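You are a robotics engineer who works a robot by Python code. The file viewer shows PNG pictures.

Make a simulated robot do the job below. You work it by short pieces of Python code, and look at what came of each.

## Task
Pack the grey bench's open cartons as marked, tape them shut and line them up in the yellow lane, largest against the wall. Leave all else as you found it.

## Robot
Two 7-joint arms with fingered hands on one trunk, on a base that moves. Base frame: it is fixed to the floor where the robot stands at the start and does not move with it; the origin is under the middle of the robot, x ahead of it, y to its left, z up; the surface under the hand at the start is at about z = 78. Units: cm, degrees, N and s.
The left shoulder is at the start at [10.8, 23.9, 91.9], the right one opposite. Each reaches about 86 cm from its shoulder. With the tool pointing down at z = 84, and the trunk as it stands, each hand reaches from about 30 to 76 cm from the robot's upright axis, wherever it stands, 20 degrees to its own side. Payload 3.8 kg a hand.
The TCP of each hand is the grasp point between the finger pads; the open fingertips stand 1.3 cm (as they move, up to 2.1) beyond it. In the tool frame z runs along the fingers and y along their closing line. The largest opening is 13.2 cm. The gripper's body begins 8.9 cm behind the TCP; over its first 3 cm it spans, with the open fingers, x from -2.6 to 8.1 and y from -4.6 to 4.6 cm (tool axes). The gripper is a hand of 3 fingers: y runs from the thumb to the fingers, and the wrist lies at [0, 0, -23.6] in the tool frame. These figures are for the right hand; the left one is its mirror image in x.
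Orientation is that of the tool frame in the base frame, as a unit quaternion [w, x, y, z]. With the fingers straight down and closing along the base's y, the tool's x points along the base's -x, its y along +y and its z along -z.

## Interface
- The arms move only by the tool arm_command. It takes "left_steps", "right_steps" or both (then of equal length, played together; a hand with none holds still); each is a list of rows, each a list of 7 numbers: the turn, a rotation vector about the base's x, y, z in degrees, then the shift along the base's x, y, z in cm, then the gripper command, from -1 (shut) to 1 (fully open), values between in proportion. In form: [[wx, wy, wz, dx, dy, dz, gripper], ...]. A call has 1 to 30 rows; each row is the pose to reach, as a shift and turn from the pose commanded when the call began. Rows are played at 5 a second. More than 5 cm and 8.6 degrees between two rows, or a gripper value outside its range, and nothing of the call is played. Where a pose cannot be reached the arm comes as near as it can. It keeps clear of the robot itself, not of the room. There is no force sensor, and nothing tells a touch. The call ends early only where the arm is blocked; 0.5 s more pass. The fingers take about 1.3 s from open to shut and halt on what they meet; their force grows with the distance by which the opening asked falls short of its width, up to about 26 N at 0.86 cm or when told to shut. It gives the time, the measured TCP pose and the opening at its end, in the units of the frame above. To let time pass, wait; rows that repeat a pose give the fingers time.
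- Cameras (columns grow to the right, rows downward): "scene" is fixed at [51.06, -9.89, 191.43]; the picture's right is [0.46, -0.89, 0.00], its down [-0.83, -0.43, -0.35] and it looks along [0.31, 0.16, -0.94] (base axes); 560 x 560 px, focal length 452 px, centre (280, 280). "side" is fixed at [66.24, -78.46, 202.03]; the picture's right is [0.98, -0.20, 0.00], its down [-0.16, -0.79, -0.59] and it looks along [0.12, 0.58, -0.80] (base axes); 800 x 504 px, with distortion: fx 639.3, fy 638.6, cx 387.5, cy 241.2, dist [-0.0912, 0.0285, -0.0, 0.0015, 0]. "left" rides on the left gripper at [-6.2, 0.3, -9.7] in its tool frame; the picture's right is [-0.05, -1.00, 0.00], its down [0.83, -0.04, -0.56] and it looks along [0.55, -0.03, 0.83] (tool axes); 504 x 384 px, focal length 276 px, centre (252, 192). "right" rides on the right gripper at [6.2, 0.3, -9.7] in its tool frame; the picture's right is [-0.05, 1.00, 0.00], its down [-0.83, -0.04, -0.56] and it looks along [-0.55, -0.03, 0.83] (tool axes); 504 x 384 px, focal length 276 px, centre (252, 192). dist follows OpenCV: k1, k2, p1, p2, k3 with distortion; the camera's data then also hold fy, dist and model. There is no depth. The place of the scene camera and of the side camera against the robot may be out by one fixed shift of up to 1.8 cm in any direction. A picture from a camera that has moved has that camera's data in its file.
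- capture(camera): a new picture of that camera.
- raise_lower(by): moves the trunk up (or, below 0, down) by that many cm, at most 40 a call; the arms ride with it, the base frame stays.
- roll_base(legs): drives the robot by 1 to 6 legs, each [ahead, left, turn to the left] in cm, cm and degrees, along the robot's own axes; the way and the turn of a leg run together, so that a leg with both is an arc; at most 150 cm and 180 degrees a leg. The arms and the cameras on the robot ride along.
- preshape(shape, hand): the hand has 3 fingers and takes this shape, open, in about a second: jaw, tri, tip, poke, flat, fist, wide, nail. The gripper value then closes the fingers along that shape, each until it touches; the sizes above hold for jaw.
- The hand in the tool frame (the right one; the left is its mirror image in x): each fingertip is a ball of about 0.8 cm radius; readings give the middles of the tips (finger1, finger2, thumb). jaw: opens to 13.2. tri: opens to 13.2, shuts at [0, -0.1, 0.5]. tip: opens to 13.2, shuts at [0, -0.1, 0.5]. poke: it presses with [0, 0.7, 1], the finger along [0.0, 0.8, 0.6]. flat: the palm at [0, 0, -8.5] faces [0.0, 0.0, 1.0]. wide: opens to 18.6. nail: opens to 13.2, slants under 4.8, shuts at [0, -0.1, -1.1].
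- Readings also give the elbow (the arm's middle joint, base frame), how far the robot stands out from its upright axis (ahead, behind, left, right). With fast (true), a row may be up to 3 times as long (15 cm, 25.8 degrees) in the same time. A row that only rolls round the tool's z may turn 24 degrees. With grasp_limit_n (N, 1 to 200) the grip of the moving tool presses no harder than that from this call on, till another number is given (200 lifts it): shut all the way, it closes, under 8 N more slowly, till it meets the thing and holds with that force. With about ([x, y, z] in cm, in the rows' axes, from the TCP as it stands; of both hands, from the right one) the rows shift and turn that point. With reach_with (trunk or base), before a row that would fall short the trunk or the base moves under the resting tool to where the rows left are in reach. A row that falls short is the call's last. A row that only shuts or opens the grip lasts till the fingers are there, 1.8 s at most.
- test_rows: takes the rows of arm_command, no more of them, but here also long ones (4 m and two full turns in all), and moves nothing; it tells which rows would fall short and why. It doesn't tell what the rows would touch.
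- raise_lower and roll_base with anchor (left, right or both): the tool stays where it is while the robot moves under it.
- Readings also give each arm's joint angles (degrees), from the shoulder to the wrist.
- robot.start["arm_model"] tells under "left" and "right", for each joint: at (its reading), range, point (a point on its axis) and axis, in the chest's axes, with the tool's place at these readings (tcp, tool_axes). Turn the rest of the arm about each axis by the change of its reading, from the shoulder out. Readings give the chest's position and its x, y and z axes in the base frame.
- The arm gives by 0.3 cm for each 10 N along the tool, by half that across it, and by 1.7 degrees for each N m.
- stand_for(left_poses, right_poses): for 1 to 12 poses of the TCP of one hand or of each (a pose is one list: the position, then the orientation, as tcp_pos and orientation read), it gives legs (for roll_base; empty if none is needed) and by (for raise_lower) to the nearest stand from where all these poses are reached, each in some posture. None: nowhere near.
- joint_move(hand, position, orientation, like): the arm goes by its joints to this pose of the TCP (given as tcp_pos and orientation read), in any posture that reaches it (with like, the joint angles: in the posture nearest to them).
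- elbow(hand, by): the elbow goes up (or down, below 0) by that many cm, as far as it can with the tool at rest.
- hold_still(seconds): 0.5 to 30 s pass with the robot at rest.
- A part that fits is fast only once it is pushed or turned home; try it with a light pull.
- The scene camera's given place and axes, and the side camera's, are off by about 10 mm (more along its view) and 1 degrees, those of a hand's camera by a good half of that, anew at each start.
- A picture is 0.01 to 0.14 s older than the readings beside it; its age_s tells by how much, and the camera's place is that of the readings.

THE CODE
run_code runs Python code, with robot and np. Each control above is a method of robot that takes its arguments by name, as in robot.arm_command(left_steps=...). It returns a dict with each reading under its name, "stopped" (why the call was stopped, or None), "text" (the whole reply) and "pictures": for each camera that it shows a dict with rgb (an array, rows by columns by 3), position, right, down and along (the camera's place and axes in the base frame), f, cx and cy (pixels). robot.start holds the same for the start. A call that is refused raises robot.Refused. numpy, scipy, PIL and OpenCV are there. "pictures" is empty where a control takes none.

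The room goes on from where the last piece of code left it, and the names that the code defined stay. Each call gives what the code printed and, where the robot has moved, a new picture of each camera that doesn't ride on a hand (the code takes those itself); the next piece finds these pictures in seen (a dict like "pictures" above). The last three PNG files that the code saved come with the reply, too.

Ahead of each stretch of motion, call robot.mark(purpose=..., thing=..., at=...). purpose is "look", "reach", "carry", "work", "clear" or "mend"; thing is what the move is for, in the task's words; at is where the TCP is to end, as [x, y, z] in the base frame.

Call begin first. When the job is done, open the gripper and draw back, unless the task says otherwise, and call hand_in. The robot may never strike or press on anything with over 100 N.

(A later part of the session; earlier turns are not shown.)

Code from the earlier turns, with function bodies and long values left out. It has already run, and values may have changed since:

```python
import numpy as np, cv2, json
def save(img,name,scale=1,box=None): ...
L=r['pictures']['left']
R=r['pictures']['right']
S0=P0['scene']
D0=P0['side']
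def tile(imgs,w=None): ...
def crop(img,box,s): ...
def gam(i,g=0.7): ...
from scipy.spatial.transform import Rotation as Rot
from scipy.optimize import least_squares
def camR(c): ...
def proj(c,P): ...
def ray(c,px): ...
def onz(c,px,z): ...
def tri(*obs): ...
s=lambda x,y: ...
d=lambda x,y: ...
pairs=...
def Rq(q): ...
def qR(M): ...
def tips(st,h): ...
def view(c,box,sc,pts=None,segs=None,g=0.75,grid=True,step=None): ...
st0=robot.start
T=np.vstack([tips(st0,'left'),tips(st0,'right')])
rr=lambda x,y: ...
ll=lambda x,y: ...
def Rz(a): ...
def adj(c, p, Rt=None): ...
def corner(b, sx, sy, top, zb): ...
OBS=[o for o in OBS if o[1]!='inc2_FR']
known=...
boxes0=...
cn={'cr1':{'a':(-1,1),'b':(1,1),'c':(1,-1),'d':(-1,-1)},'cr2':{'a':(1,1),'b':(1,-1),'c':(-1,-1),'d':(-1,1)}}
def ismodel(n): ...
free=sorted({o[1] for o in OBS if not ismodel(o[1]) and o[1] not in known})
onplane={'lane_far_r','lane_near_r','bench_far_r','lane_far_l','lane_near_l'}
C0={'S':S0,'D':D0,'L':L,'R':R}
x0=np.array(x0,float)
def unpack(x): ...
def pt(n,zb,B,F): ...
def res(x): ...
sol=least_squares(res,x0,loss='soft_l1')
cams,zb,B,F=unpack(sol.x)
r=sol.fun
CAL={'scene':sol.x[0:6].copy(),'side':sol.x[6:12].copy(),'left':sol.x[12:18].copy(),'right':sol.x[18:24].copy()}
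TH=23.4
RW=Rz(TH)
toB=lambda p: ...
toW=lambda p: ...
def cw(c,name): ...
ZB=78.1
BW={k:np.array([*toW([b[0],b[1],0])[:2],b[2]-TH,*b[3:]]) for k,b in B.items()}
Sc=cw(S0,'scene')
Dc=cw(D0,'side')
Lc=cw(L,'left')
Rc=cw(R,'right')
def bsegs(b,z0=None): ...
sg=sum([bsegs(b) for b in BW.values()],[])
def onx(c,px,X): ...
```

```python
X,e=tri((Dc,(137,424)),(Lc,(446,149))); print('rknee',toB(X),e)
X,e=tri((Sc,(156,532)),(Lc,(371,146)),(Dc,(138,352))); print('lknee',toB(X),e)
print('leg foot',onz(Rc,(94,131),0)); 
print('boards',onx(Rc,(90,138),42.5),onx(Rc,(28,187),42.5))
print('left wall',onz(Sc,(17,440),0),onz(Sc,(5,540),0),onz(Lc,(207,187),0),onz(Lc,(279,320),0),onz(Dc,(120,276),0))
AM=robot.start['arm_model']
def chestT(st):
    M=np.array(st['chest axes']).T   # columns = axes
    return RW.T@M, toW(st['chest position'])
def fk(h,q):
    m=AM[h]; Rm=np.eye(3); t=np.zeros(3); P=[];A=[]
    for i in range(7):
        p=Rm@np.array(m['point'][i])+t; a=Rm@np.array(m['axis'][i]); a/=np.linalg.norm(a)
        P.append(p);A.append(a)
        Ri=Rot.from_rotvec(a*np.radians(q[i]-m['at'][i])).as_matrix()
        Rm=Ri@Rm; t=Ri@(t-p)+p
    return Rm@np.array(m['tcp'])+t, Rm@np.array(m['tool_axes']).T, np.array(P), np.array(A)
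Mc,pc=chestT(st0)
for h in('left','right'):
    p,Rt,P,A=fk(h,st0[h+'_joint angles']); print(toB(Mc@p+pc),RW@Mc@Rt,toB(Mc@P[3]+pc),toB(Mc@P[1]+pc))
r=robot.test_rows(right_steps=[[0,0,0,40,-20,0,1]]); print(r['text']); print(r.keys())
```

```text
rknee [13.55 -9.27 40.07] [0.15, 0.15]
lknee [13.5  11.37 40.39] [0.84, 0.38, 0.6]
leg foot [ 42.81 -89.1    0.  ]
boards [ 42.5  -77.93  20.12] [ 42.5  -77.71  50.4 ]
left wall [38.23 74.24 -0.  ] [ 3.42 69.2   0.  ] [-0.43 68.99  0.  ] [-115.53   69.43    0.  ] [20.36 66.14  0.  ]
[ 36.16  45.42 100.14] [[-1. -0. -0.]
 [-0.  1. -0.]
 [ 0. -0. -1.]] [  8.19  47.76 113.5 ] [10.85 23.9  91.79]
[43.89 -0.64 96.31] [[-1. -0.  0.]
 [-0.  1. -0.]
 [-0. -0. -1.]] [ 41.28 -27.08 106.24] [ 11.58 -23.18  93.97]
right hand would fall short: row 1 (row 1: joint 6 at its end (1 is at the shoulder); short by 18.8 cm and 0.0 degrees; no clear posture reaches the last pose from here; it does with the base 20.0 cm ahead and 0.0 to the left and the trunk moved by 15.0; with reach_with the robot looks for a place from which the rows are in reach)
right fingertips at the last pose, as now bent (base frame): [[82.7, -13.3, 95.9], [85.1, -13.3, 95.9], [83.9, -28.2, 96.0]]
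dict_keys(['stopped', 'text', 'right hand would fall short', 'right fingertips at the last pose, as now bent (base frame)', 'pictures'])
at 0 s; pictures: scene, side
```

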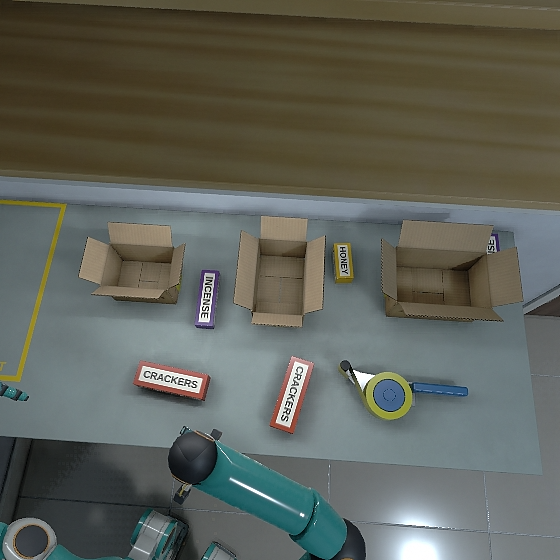

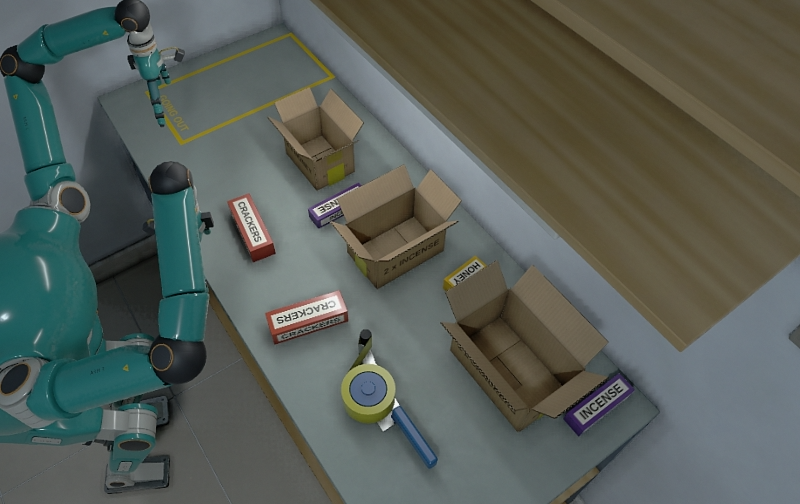

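```python
ST=dict(robot.start); CMD={}; GR={'left':1.0,'right':1.0}
def pose(h,st=None):
    st=st or ST
    return toW(st[h+'_tcp_pos']), RW.T@Rq(st[h+'_orientation'])
def upd(r,sync=()):
    for k,v in r.items():
        if k not in('pictures','text'): ST[k]=v
    for h in sync: CMD[h]=pose(h)
def basepose():
    x,y,hd=ST['robot x, y, heading']; p=toW([x,y,0]); return p[0],p[1],hd-TH
def status():
    print('t',ST['clock'],'base',np.array(basepose()),'chest',toW(ST['chest position']),'bow',round(float(np.degrees(np.arcsin(-ST['chest axes'][0][2]))),1),'stopped',ST.get('stopped'))
    for h in('left','right'):
        p,Rm=pose(h); c=CMD[h]
        print(h,p,'z',Rm[:,2],'y',Rm[:,1],'w',ST[h+'_width'],'err',p-c[0],Rot.from_matrix(Rm@c[1].T).as_rotvec(degrees=True),'\n   q',ST[h+'_joint angles'],'elb',toW(ST[h+'_elbow']))
def mark(purpose,thing,at): robot.mark(purpose=purpose,thing=thing,at=[float(v) for v in toB(at)])
def cap(n):
    r=robot.capture(camera=n); return cw(r['pictures'][n],n)
upd({},('left','right'))
mark('reach','crackers',pose('right')[0]+[0,0,16])
r=robot.raise_lower(by=16); upd(r,('left','right')); print(r['text']); status()
```

```text
clock: 2.5
left_tcp_pos: [36.17, 45.44, 116.03]
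left_orientation: [0.0, 0.0, 1.0, 0.001]
left_width: 13.19
left_shape: jaw
left_fingertips: [[-1.23, 7.45, 0.55], [1.18, 7.38, 0.46], [0.07, -7.47, 0.37]]
left_joint angles: [46.1, 125.6, 5.8, 89.3, -54.1, 113.9, -74.0]
left_elbow: [10.13, 50.5, 126.14]
right_tcp_pos: [43.86, -0.58, 112.36]
right_orientation: [0.0, -0.001, 1.0, -0.001]
right_width: 13.2
right_shape: jaw
right_fingertips: [[1.21, 7.35, 0.45], [-1.2, 7.35, 0.49], [-0.08, -7.49, 0.35]]
right_joint angles: [132.7, 40.1, -56.1, 85.7, 110.5, -115.3, -6.8]
right_elbow: [38.29, -26.29, 122.29]
trunk travel left (down, up): [-38.5, 9.7]
robot x, y, heading: [-0.12, 0.24, 0.2]
stands out: [48.2, 28.0, 57.8, 33.7]
chest position: [3.81, 0.02, 108.61]
chest axes: [[0.9014, -0.0001, -0.4329], [0.0, 1.0, -0.0001], [0.4329, 0.0001, 0.9014]]
t 2.5 base [ -0.01   0.27 -23.2 ] chest [  3.5   -1.49 108.61] bow 25.7 stopped None
left [ 51.24  27.34 116.03] z [ 0.  0. -1.] y [0.4  0.92 0.  ] w 13.19 err [0. 0. 0.] [0. 0. 0.] 
   q [46.1, 125.6, 5.8, 89.3, -54.1, 113.9, -74.0] elb [ 29.35  42.32 126.14]
right [ 40.02 -17.95 112.36] z [-0. -0. -1.] y [ 0.4   0.92 -0.  ] w 13.2 err [0. 0. 0.] [0. 0. 0.] 
   q [132.7, 40.1, -56.1, 85.7, 110.5, -115.3, -6.8] elb [ 24.7  -39.33 122.29]
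at 3 s; pictures: scene, side
```

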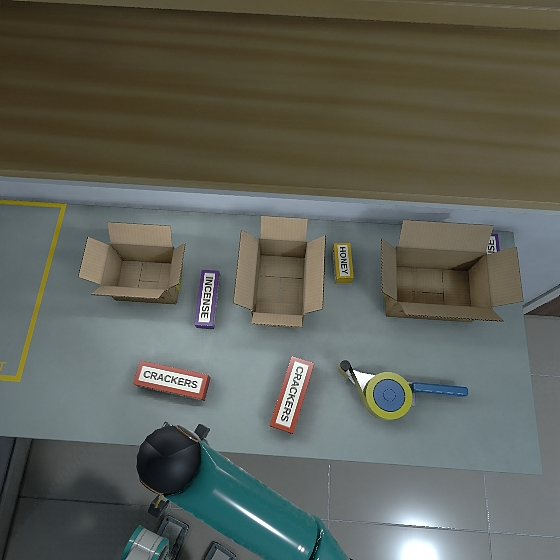

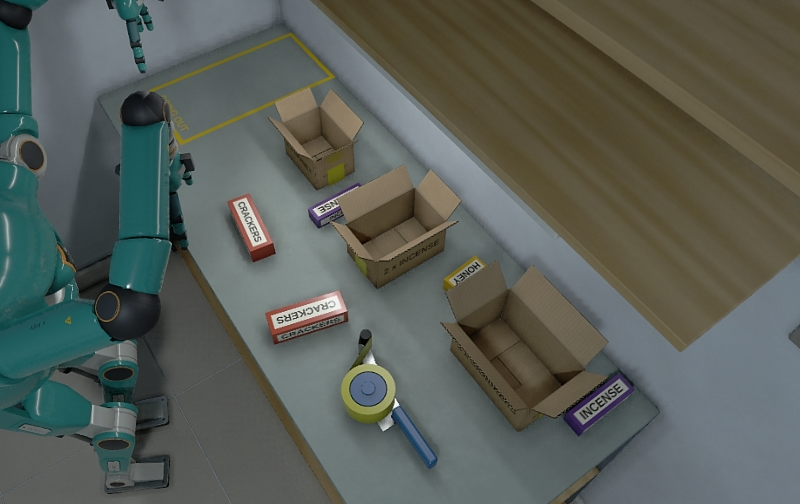

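```python
S1=cw(seen['scene'],'scene');D1=cw(seen['side'],'side')
R1=cap('right');L1=cap('left')
save(view(R1,(0,0,504,384),3,segs=sg),'a.png')
save(tile([view(D1,(0,100,200,504),2.6),view(L1,(0,0,504,384),2.2)]),'b.png')
for px in [(113,430),(133,430)]: 
    o,dd=ray(D1,px); ob=toB(o);db=toB(dd); print('knee',ob+db*(-9.5-ob[1])/db[1])
o,dd=ray(D1,(76,268)); ob=toB(o);db=toB(dd); print('chest',ob+db*(0-ob[1])/db[1])
```

```text
knee [ 6.79 -9.5  39.36]
knee [11.4  -9.5  37.17]
chest [19.46  0.   99.09]
at 3 s; pictures: a.png, b.png
```

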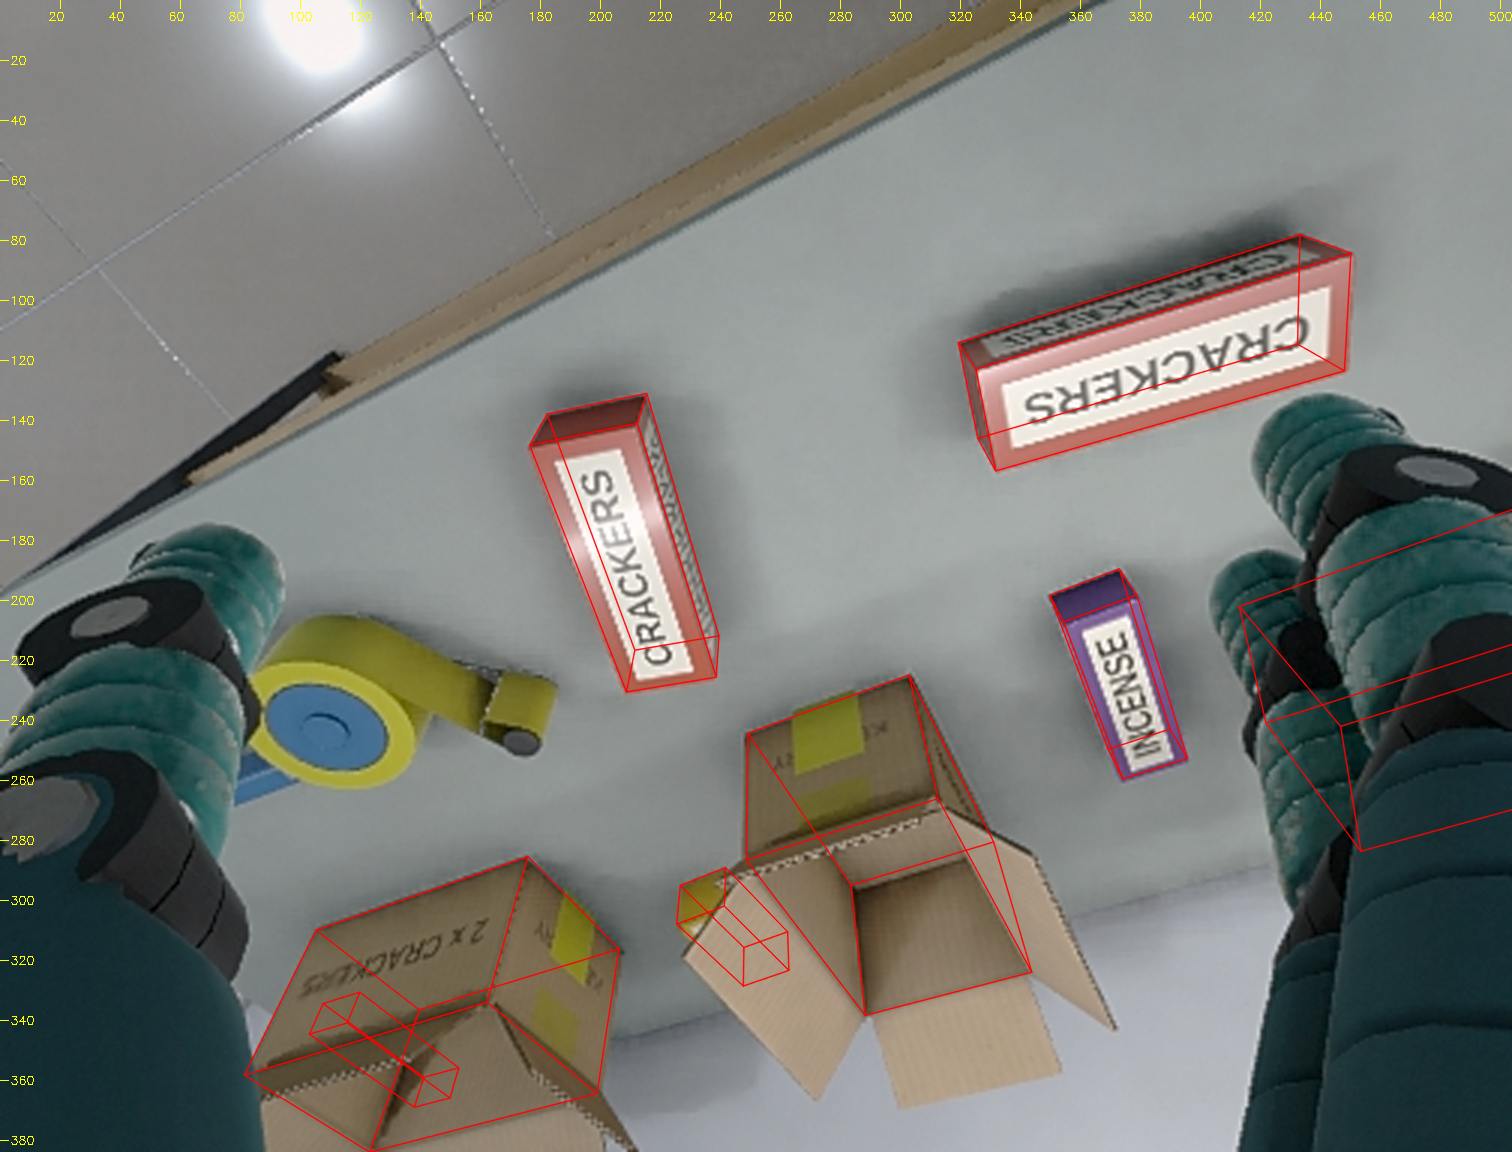

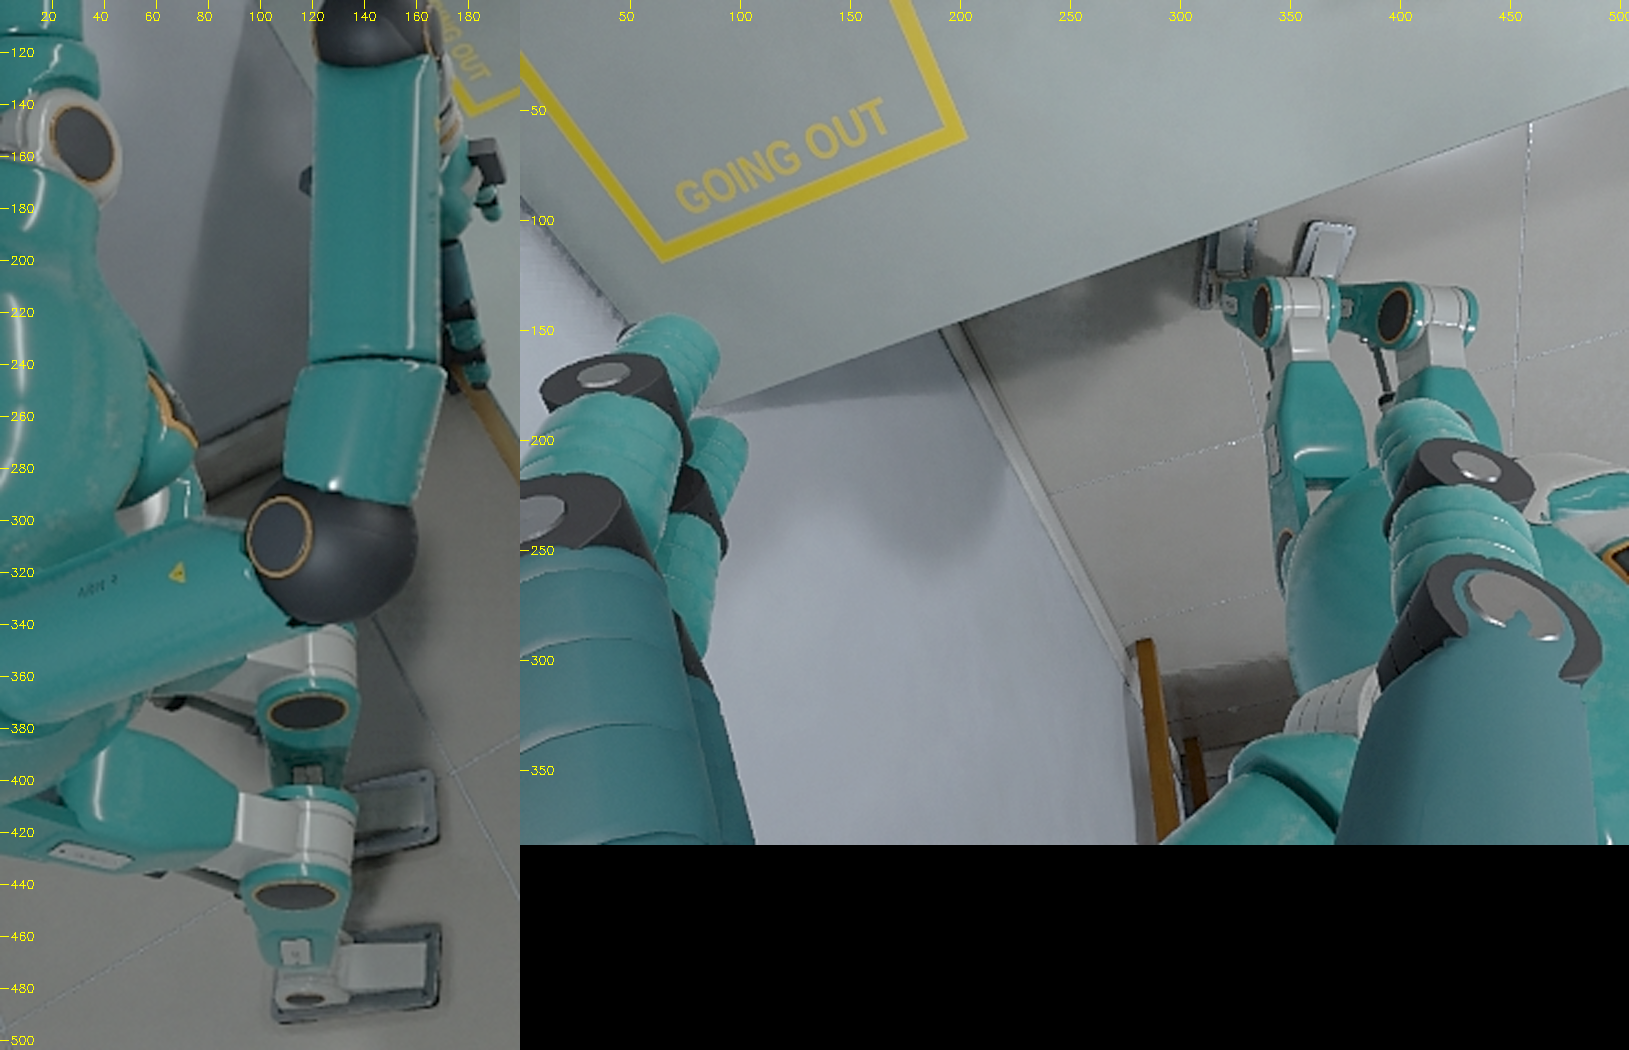

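```python
from scipy.spatial.transform import Slerp
def U(v): v=np.array(v,float); return v/np.linalg.norm(v)
def ori(z,y):
    z=U(z); y=np.array(y,float); y=U(y-z*(y@z)); return np.stack([np.cross(y,z),y,z],1)
def down(yaw=0,tilt=0,tdir=0):
    # tool y at 90+yaw; fingers lean by tilt toward direction tdir
    R0=Rz(yaw)@ori([0,0,-1],[0,1,0])
    ax=Rz(tdir)@np.array([0,-1,0.])
    return Rot.from_rotvec(ax*tilt,degrees=True).as_matrix()@R0
def chest_at(base,z=None):
    z=ST['chest position'][2] if z is None else z
    x=np.interp(z,[70,93.07,108.61,118.3],[11,7.02,3.93,1.8]); bow=np.interp(z,[70,93.07,108.61,118.3],[52,36.7,25.7,18.5])
    M=Rz(base[2])@Rot.from_euler('y',bow,degrees=True).as_matrix()
    return M,np.array([base[0],base[1],0])+Rz(base[2])@np.array([x,0,z])
def ik(h,p,Rm,q0,ch,it=60,ns=0.3):
    M,pc=ch; pt_=M.T@(np.array(p)-pc); Rt=M.T@Rm
    q=np.array(q0,float); rg=np.array(AM[h]['range']); mid=rg.mean(1); half=(rg[:,1]-rg[:,0])/2
    for i in range(it):
        pp,RR,P,A=fk(h,q)
        e=np.r_[pt_-pp,Rot.from_matrix(Rt@RR.T).as_rotvec()*25]
        J=np.vstack([np.cross(A,pp-P).T,A.T*25])
        u=(q-mid)/half
        Wt=np.ones(7)
        for k in range(2):
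            Jw=J*Wt; Jp=Wt[:,None]*(Jw.T@np.linalg.inv(Jw@Jw.T+0.5*np.eye(6)))
            g=-(u**7)*ns*0.3*Wt*(i<it-10)
            dq=Jp@e+(np.eye(7)-Jp@J)@g
            lim=((u>=0.999)&(dq>0))|((u<=-0.999)&(dq<0))
            if not lim.any(): break
            Wt[lim]=0
        m=np.abs(dq).max()
        if m>0.25: dq*=0.25/m
        q=np.clip(q+np.degrees(dq),rg[:,0],rg[:,1])
    pp,RR,P,A=fk(h,q)
    return q,np.linalg.norm(pt_-pp)+np.linalg.norm(Rot.from_matrix(Rt@RR.T).as_rotvec())*25,M@P[3]+pc
def sim(h,poses,base=None,z=None,q=None,pr=True):
    ch=chestT(ST) if base is None else chest_at(base,z)
    q=ST[h+'_joint angles'] if q is None else q
    for ps in poses:
        q,e,el=ik(h,ps[0],ps[1],q,ch)
        if pr: print(' ',h[0],np.array(ps[0],float),'err %.1f'%e,np.round(q).astype(int),'elb',np.round(el).astype(int))
    return q
def W(p,R=None,g=None,v=4.5,r=4,w=8.0): return dict(p=np.array(p,float),R=R,g=g,v=v,r=r,w=w)
def plan(h,wps,start=None,n=None):
    p0,R0,g0=start if start is not None else (*CMD[h],GR[h])
    Ps=[p0];Rs=[R0];Gs=[g0]
    for w in wps:
        Ps.append(w['p']);Rs.append(Rs[-1] if w['R'] is None else w['R']);Gs.append(Gs[-1] if w['g'] is None else w['g'])
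    Ps=np.array(Ps); RS=Rot.from_matrix(np.array(Rs)); K=len(wps)
    ln=np.linalg.norm(np.diff(Ps,axis=0),axis=1); an=np.degrees((RS[1:]*RS[:-1].inv()).magnitude())
    dur=np.array([max(ln[i]/wps[i]['v'],an[i]/wps[i]['w'],abs(Gs[i+1]-Gs[i])/0.33,0.02) for i in range(K)])
    tk=np.r_[0,np.cumsum(dur)]; sl=Slerp(tk,RS)
    def at(t):
        t=np.clip(t,0,tk[-1]); p=np.array([np.interp(t,tk,Ps[:,j]) for j in range(3)]); Rm=sl(t)
        for i in range(1,K):
            r=wps[i-1]['r']
            ta=min(r/max(ln[i-1],1e-6),0.5)*dur[i-1]; tb=min(r/max(ln[i],1e-6),0.5)*dur[i]
            if r>0 and tk[i]-ta<t<tk[i]+tb:
                u=(t-tk[i]+ta)/(ta+tb)
                A=Ps[i]+(Ps[i-1]-Ps[i])*ta/dur[i-1]; Bq=Ps[i]+(Ps[i+1]-Ps[i])*tb/dur[i]
                p=(1-u)**2*A+2*u*(1-u)*Ps[i]+u*u*Bq
                ra=(sl(tk[i]-ta)*RS[i].inv()).as_rotvec(); rb=(sl(min(tk[i]+tb,tk[-1]))*RS[i].inv()).as_rotvec()
                Rm=Rot.from_rotvec((1-u)**2*ra+u*u*rb)*RS[i]
        return p,Rm.as_matrix(),float(np.interp(t,tk,Gs))
    N=n or int(np.ceil(tk[-1]+(0.9 if tk[-1]>1.5 else 0)))
    while True:
        wt=np.ones(N)
        if N>2: wt[0]=0.55; wt[-1]=0.55
        out=[at(t) for t in np.cumsum(wt)/wt.sum()*tk[-1]]
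        pp=[(p0,R0)]+out
        ok=all(np.linalg.norm(a[0]-b[0])<4.95 and np.degrees(Rot.from_matrix(a[1]@b[1].T).magnitude())<8.5 for a,b in zip(pp[:-1],pp[1:]))
        if ok: return out
        N+=1
def rows(h,poses,ref=None):
    p0,R0=ref or CMD[h]
    return [[*map(float,toB(Rot.from_matrix(Rm@R0.T).as_rotvec(degrees=True))),*map(float,toB(p-p0)),float(np.clip(g,-1,1))] for p,Rm,g in poses]
def pad(a,n): return a+[a[-1]]*(n-len(a))
def test(left=None,right=None):
    PL={h:p for h,p in(('left',left),('right',right)) if p}
    n=max(len(p) for p in PL.values()); idx=np.unique(np.round(np.linspace(0,n-1,min(n,30))).astype(int))
    r=robot.test_rows(**{h+'_steps':rows(h,[pad(p,n)[i] for i in idx]) for h,p in PL.items()})
    txt=' | '.join(l for l in r['text'].split('\n') if 'fingertips' not in l)
    bad=any(('fall short' in l and 'none' not in l.lower() and ': []' not in l) for l in r['text'].split('\n'))
    return (not bad),txt
def play(left=None,right=None,check=True,**kw):
    PL={h:p for h,p in(('left',left),('right',right)) if p}
    n=max(len(p) for p in PL.values()); PL={h:pad(p,n) for h,p in PL.items()}
    if check:
        ok,txt=test(**PL)
        if not ok: raise RuntimeError('NOT MOVED: '+txt)
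    k=int(np.ceil(n/30)); cuts=np.round(np.linspace(0,n,k+1)).astype(int)
    for a,b in zip(cuts[:-1],cuts[1:]):
        r=robot.arm_command(**{h+'_steps':rows(h,p[a:b]) for h,p in PL.items()},**kw)
        upd(r)
        extra=[k_ for k_ in r if k_ not in st0 and k_!='pictures']
        if extra: print({k_:r[k_] for k_ in extra})
        for h,p in PL.items(): CMD[h]=p[b-1][:2]; GR[h]=p[b-1][2]
        if r['stopped']:
            for h in PL: CMD[h]=pose(h)
            print(r['text']); raise RuntimeError('stopped: '+str(r['stopped']))
    return r
def go(left=None,right=None,**kw):
    Wp={h:w for h,w in(('left',left),('right',right)) if w}
    PL={h:plan(h,w) for h,w in Wp.items()}; n=max(len(p) for p in PL.values())
    PL={h:plan(h,w,n=n) for h,w in Wp.items()}
    return play(**PL,**kw)
def grip(left=None,right=None,**kw):
    return play(**{h:[(*CMD[h],g)] for h,g in(('left',left),('right',right)) if g is not None},check=False,**kw)
def gw(w,mx=13.2): return 2*w/mx-1
def drive(X,Y,hd=0,**kw):
    x,y,h0=basepose(); dv=Rz(-h0)@np.array([X-x,Y-y,0]); th=np.radians(hd-h0)
    if abs(th)>1e-3:
        V=np.array([[np.sin(th),-(1-np.cos(th))],[1-np.cos(th),np.sin(th)]])/th; dv=np.linalg.solve(V,dv[:2])
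    r=robot.roll_base(legs=[[float(dv[0]),float(dv[1]),float(hd-h0)]],**kw); upd(r,('left','right'))
    if r['stopped']: print(r['text'])
    return r
for yl in(82.3,-97.7):
    print('left yaw',yl)
    q=sim('left',[([56,5,100],down(yl/2)),([55.65,-3.76,90],down(yl)),([55.65,-3.76,80.3],down(yl))],(20,-24,0))
    sim('left',[([65,-50,100],down(yl)),([83.2,-67.2,99],down(yl+7.7)),([83.2,-67.2,85],down(yl+7.7))],(25,-68,0),q=q)
for yr in(90,-90):
    print('right yaw',yr)
    q=sim('right',[([54.4,-32.8,95],down(-14)),([54.4,-32.8,80.3],down(-14))],(20,-24,0))
    sim('right',[([65,-70,100],down(yr/2)),([83.2,-67.2,99],down(yr)),([83.2,-67.2,81],down(yr))],(25,-68,0),q=q)
print(test(right=plan('right',[W([50,-20,100],down(0))])))
```

```text
left yaw 82.3
  l [ 56.   5. 100.] err 0.0 [ 20 128  22 125 -53  80  -2] elb [ 34  25 127]
  l [55.65 -3.76 90.  ] err 0.0 [-23 138  55 131 -67  64  61] elb [ 43  21 125]
  l [55.65 -3.76 80.3 ] err 0.0 [-43 143  57 130 -86  55  70] elb [ 48  20 121]
  l [ 65. -50. 100.] err 0.0 [-25 141  71 114 -57  82  55] elb [ 49 -25 126]
  l [ 83.2 -67.2  99. ] err 32.5 [-43 147  85  83 -70  75  69] elb [ 54 -27 122]
  l [ 83.2 -67.2  85. ] err 36.3 [-56 147  85  88 -82  66  75] elb [ 55 -26 118]
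left yaw -97.7
  l [ 56.   5. 100.] err 0.0 [ 18 127  25 125 -54  81 -91] elb [ 34  25 127]
  l [55.65 -3.76 90.  ] err 0.0 [ -25  137   57  131  -68   65 -118] elb [ 43  21 125]
  l [55.65 -3.76 80.3 ] err 0.0 [ -44  143   57  130  -86   55 -110] elb [ 48  20 121]
  l [ 65. -50. 100.] err 0.0 [ -26  140   73  114  -57   82 -125] elb [ 49 -25 126]
  l [ 83.2 -67.2  99. ] err 31.1 [ -44  147   87   85  -71   75 -111] elb [ 54 -27 122]
  l [ 83.2 -67.2  85. ] err 34.7 [ -56  147   87   90  -84   66 -106] elb [ 55 -26 118]
right yaw 90
  r [ 54.4 -32.8  95. ] err 0.0 [123  61 -72 131 109 -88  22] elb [ 56 -63 119]
  r [ 54.4 -32.8  80.3] err 0.0 [110  56 -87 133  84 -77  26] elb [ 58 -62 111]
  r [ 65. -70. 100.] err 0.0 [133  50 -77 110 113 -90 -45] elb [  62 -100  122]
  r [ 83.2 -67.2  99. ] err 0.0 [ 131   32  -83   60  107  -95 -124] elb [ 64 -90 119]
  r [ 83.2 -67.2  81. ] err 0.0 [ 115   29  -87   65   97  -79 -120] elb [ 66 -91 110]
right yaw -90
  r [ 54.4 -32.8  95. ] err 0.0 [123  61 -72 131 109 -88  22] elb [ 56 -63 119]
  r [ 54.4 -32.8  80.3] err 0.0 [110  56 -87 133  84 -77  26] elb [ 58 -62 111]
  r [ 65. -70. 100.] err 0.0 [134  50 -78 110 114 -89  44] elb [  62 -100  123]
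  r [ 83.2 -67.2  99. ] err 0.0 [133  32 -87  60 111 -93  56] elb [ 64 -90 120]
  r [ 83.2 -67.2  81. ] err 0.0 [116  29 -89  65  99 -78  60] elb [ 66 -91 110]
(True, 'every row is in reach')
at 3 s; pictures: scene, side
```

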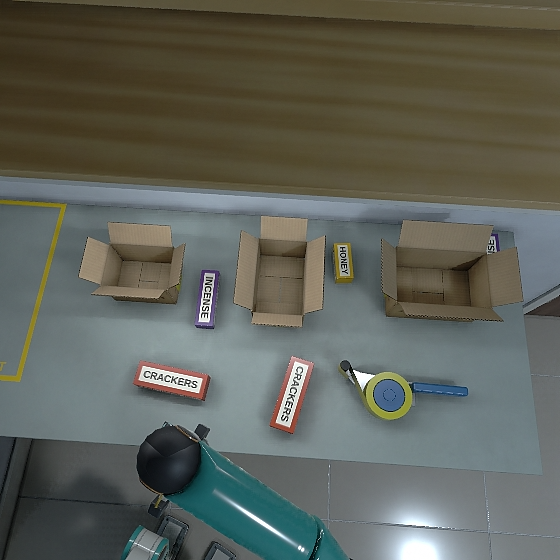

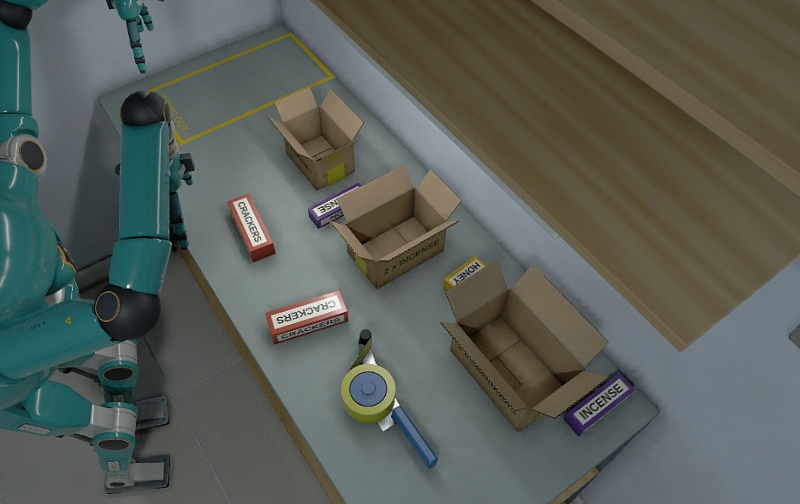

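```python
def iks(h,p,Rm,ch,n=25,seed=0):
    rng=np.random.default_rng(seed); rg=np.array(AM[h]['range']); out=[]
    for i in range(n):
        q,e,el=ik(h,p,Rm,rng.uniform(rg[:,0],rg[:,1])*0.8,ch,it=80)
        if e<0.1 and not any(np.abs(q-o[0]).max()<25 for o in out): out.append((q,el))
    return out
for q,el in iks('left',[55.65,-3.76,95],down(82.3),chest_at((18,-22,0))): print(np.round(q),np.round(el))
for yl in(82.3,-97.7):
    print('left yaw',yl)
    q=sim('left',[([55,4,100],down(yl)),([55.65,-3.76,90],down(yl)),([55.65,-3.76,80.3],down(yl))],(18,-22,0),q=[120,60,-70,120,100,-90,60 if yl>0 else -100])
    sim('left',[([65,-50,100],down(yl)),([83.2,-67.2,99],down(yl+7.7)),([83.2,-67.2,85],down(yl+7.7))],(25,-68,0),q=q)
```

```text
[-29. 139.  70. 123. -63.  75.  60.] [ 42.  22. 125.]
[ 109.   78.  -61.  131.  107.  -94. -107.] [ 48.  25. 115.]
[114.  79. -67. 132. -72.  91.  72.] [ 47.  25. 117.]
[ -36.  138.   77.  123.  115.  -78. -118.] [ 43.  23. 123.]
left yaw 82.3
  l [ 55.   4. 100.] err 0.0 [ 111   94  -58  129  115  -98 -122] elb [ 40  29 118]
  l [55.65 -3.76 90.  ] err 0.0 [ 110   78  -73  134  100  -86 -107] elb [ 48  25 115]
  l [55.65 -3.76 80.3 ] err 0.0 [ 101   74  -82  133   84  -77 -105] elb [ 49  25 111]
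  l [ 65. -50. 100.] err 0.0 [ 127   79  -75  123  114  -93 -114] elb [ 54 -22 121]
  l [ 83.2 -67.2  99. ] err 0.0 [ 131   35  -84   63  108  -94 -124] elb [ 64 -44 120]
  l [ 83.2 -67.2  85. ] err 0.0 [ 119   34  -87   69  100  -82 -120] elb [ 66 -43 112]
left yaw -97.7
  l [ 55.   4. 100.] err 37.3 [ 110   19    3  144  164 -115 -172] elb [ 59  -2 109]
  l [55.65 -3.76 90.  ] err 41.7 [ 108   11  -77  144   97 -115 -172] elb [ 57  -8 104]
  l [55.65 -3.76 80.3 ] err 18.3 [ 170    8 -147  144   29  -24 -172] elb [ 45 -14 132]
  l [ 65. -50. 100.] err 36.9 [ 170   40 -147  144   21  -40 -172] elb [ 53 -43 136]
  l [ 83.2 -67.2  99. ] err 0.0 [ 142   34 -106   63  -53   83 -129] elb [ 63 -46 124]
  l [ 83.2 -67.2  85. ] err 0.0 [ 125   33  -99   69  -70   75 -122] elb [ 65 -44 115]
at 3 s; pictures: none, as the robot has not moved
```

```python
bx,by,bh=basepose()
pl=np.array([bx,by,0])+Rz(bh)@np.array([38,21,99.]); Rl=down(82.3+bh)
q,e,el=ik('left',pl,Rl,[115,82,-62,130,-68,95,60],chestT(ST)); print(q,e,el)
mark('reach','crackers',pl)
r=robot.joint_move(hand='left',position=[float(v) for v in toB(pl)],orientation=qR(RW@Rl),like=[float(v) for v in q]); upd(r,('left','right')); status()
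mark('reach','crackers',[55.6,-1,99])
drive(18,-22,0); status()
L2=cap('left');R2=cap('right')
save(tile([view(L2,(0,0,504,384),1.9,segs=sg),view(R2,(0,0,504,384),1.9,segs=sg)]),'a.png')
```

```text
[123.    86.27 -72.   128.96 -65.67  93.04  64.17] 2.766110492096449e-14 [ 43.13  34.38 119.84]
t 6.0 base [ -0.01   0.27 -23.2 ] chest [  3.48  -1.57 108.62] bow 25.5 stopped None
left [43.29  4.65 98.91] z [-0. -0. -1.] y [-0.86  0.51 -0.  ] w 13.19 err [0. 0. 0.] [0. 0. 0.] 
   q [122.6, 86.3, -71.8, 129.1, -65.8, 92.9, 64.1] elb [ 43.25  34.63 119.48]
right [ 40.01 -17.95 112.37] z [ 0. -0. -1.] y [ 0.4   0.92 -0.  ] w 13.2 err [0. 0. 0.] [0. 0. 0.] 
   q [132.5, 40.2, -56.1, 85.8, 110.4, -115.1, -6.7] elb [ 24.25 -39.62 122.46]
clock: 12.3
left_tcp_pos: [49.82, 21.19, 98.99]
left_orientation: [0.0, 0.774, -0.634, 0.001]
left_width: 13.19
left_shape: jaw
left_fingertips: [[-1.23, 7.45, 0.55], [1.18, 7.38, 0.46], [0.07, -7.47, 0.37]]
left_joint angles: [122.6, 86.4, -71.8, 129.1, -65.7, 92.9, 64.0]
left_elbow: [29.48, 43.11, 120.04]
right_tcp_pos: [62.72, 2.31, 112.37]
right_orientation: [0.001, -0.164, 0.986, 0.0]
right_width: 13.2
right_shape: jaw
right_fingertips: [[1.21, 7.35, 0.45], [-1.2, 7.35, 0.49], [-0.08, -7.49, 0.35]]
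right_joint angles: [132.6, 40.2, -56.1, 85.8, 110.4, -115.1, -6.7]
right_elbow: [65.68, -23.84, 122.41]
trunk travel left (down, up): [-38.6, 9.5]
robot x, y, heading: [20.98, -10.99, 19.1]
stands out: [48.1, 28.0, 55.3, 33.7]
chest position: [24.43, -10.07, 108.69]
chest axes: [[0.854, 0.2916, -0.4308], [-0.3231, 0.9463, 0.0], [0.4077, 0.1392, 0.9024]]
stopped in leg 1: the robot was blocked (the scanner: something stands in the base's way); the commanded pose is now the measured one
t 12.3 base [ 14.89 -18.42  -4.3 ] chest [ 18.42 -18.94 108.69] bow 25.5 stopped stopped in leg 1: the robot was blocked (the scanner: something stands in the base's way); the commanded pose is now the measured one
left [54.14 -0.34 98.99] z [ 0. -0. -1.] y [-0.98  0.21 -0.  ] w 13.19 err [0. 0. 0.] [0. 0. 0.] 
   q [122.6, 86.4, -71.8, 129.1, -65.7, 92.9, 64.0] elb [ 44.18  27.86 120.04]
right [ 58.48 -22.79 112.37] z [ 0. -0. -1.] y [ 0.08  1.   -0.  ] w 13.2 err [0. 0. 0.] [0. 0. 0.] 
   q [132.6, 40.2, -56.1, 85.8, 110.4, -115.1, -6.7] elb [ 50.81 -47.96 122.41]
at 12 s; pictures: scene, side, a.png
```

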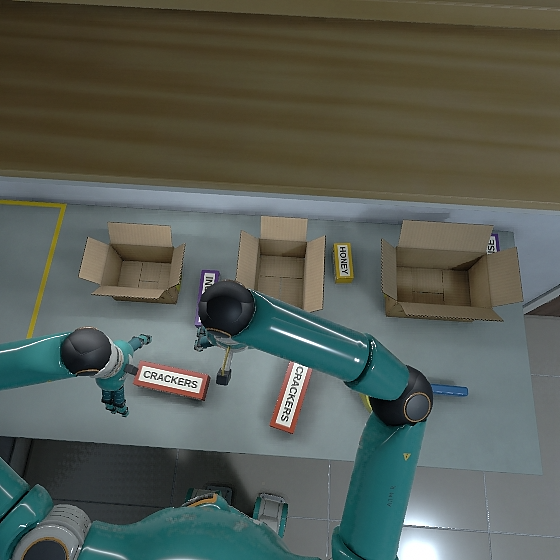

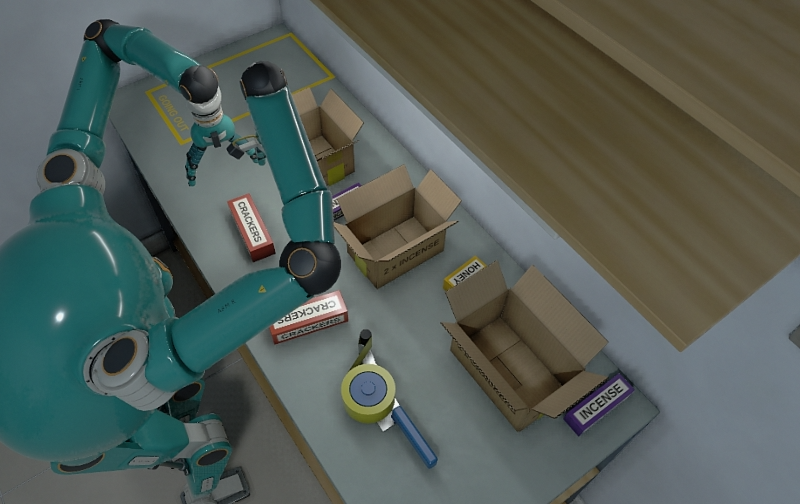

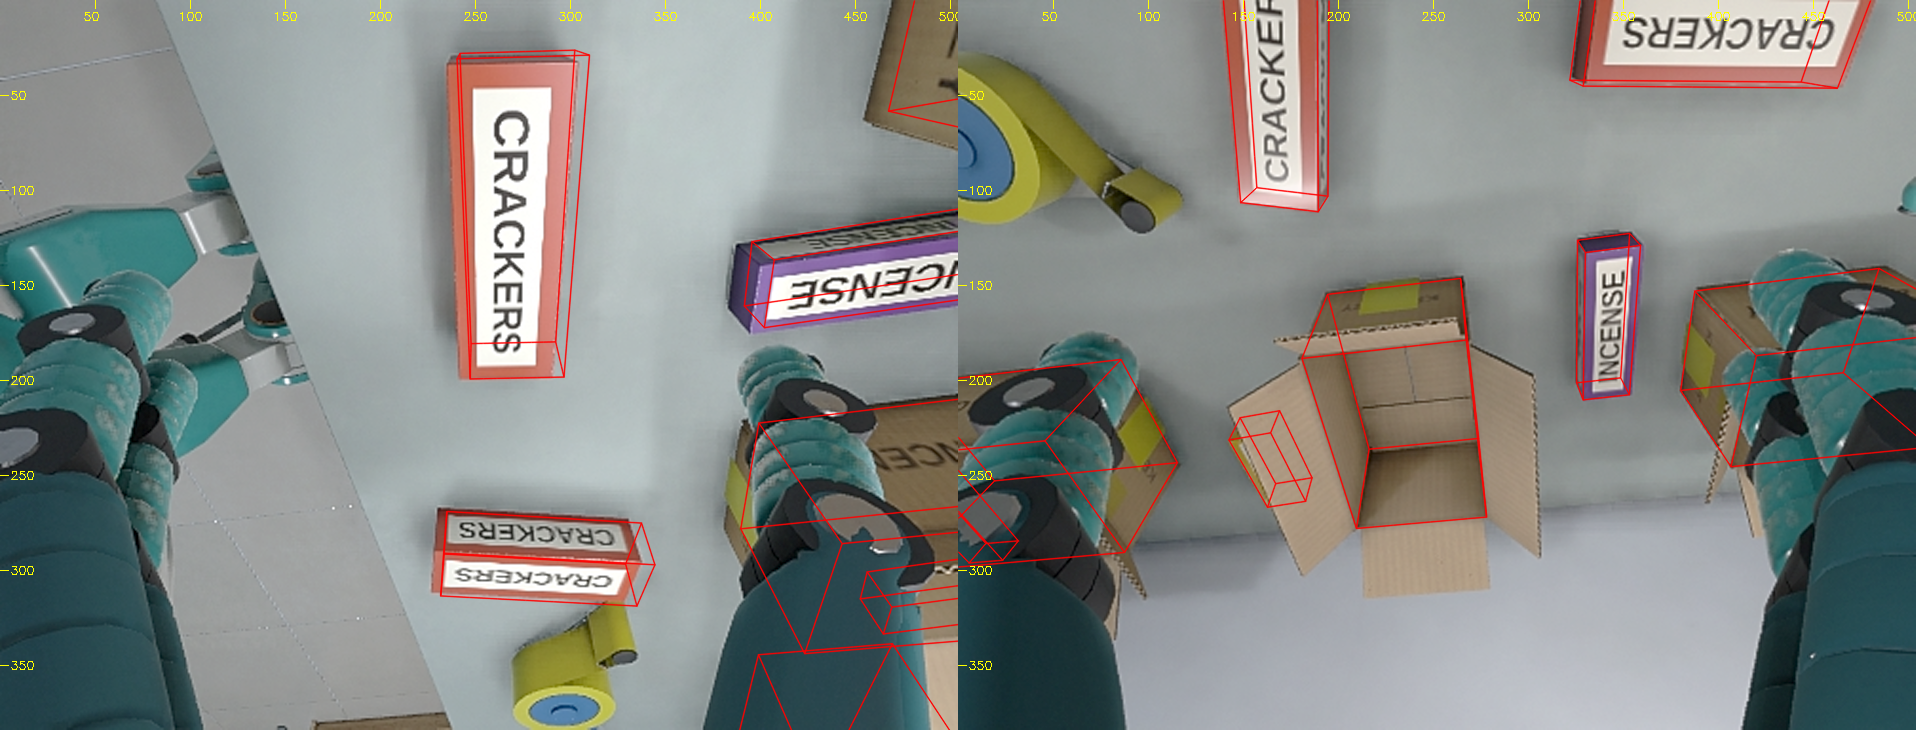

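```python
save(tile([view(L2,(220,10,330,210),5),view(L2,(370,0,504,200),5),view(L2,(215,250,350,384),5)]),'a.png')
save(tile([view(R2,(0,10,140,140),8),view(R2,(360,120,440,280),6.5)]),'b.png')
```

```text
at 12 s; pictures: a.png, b.png
```

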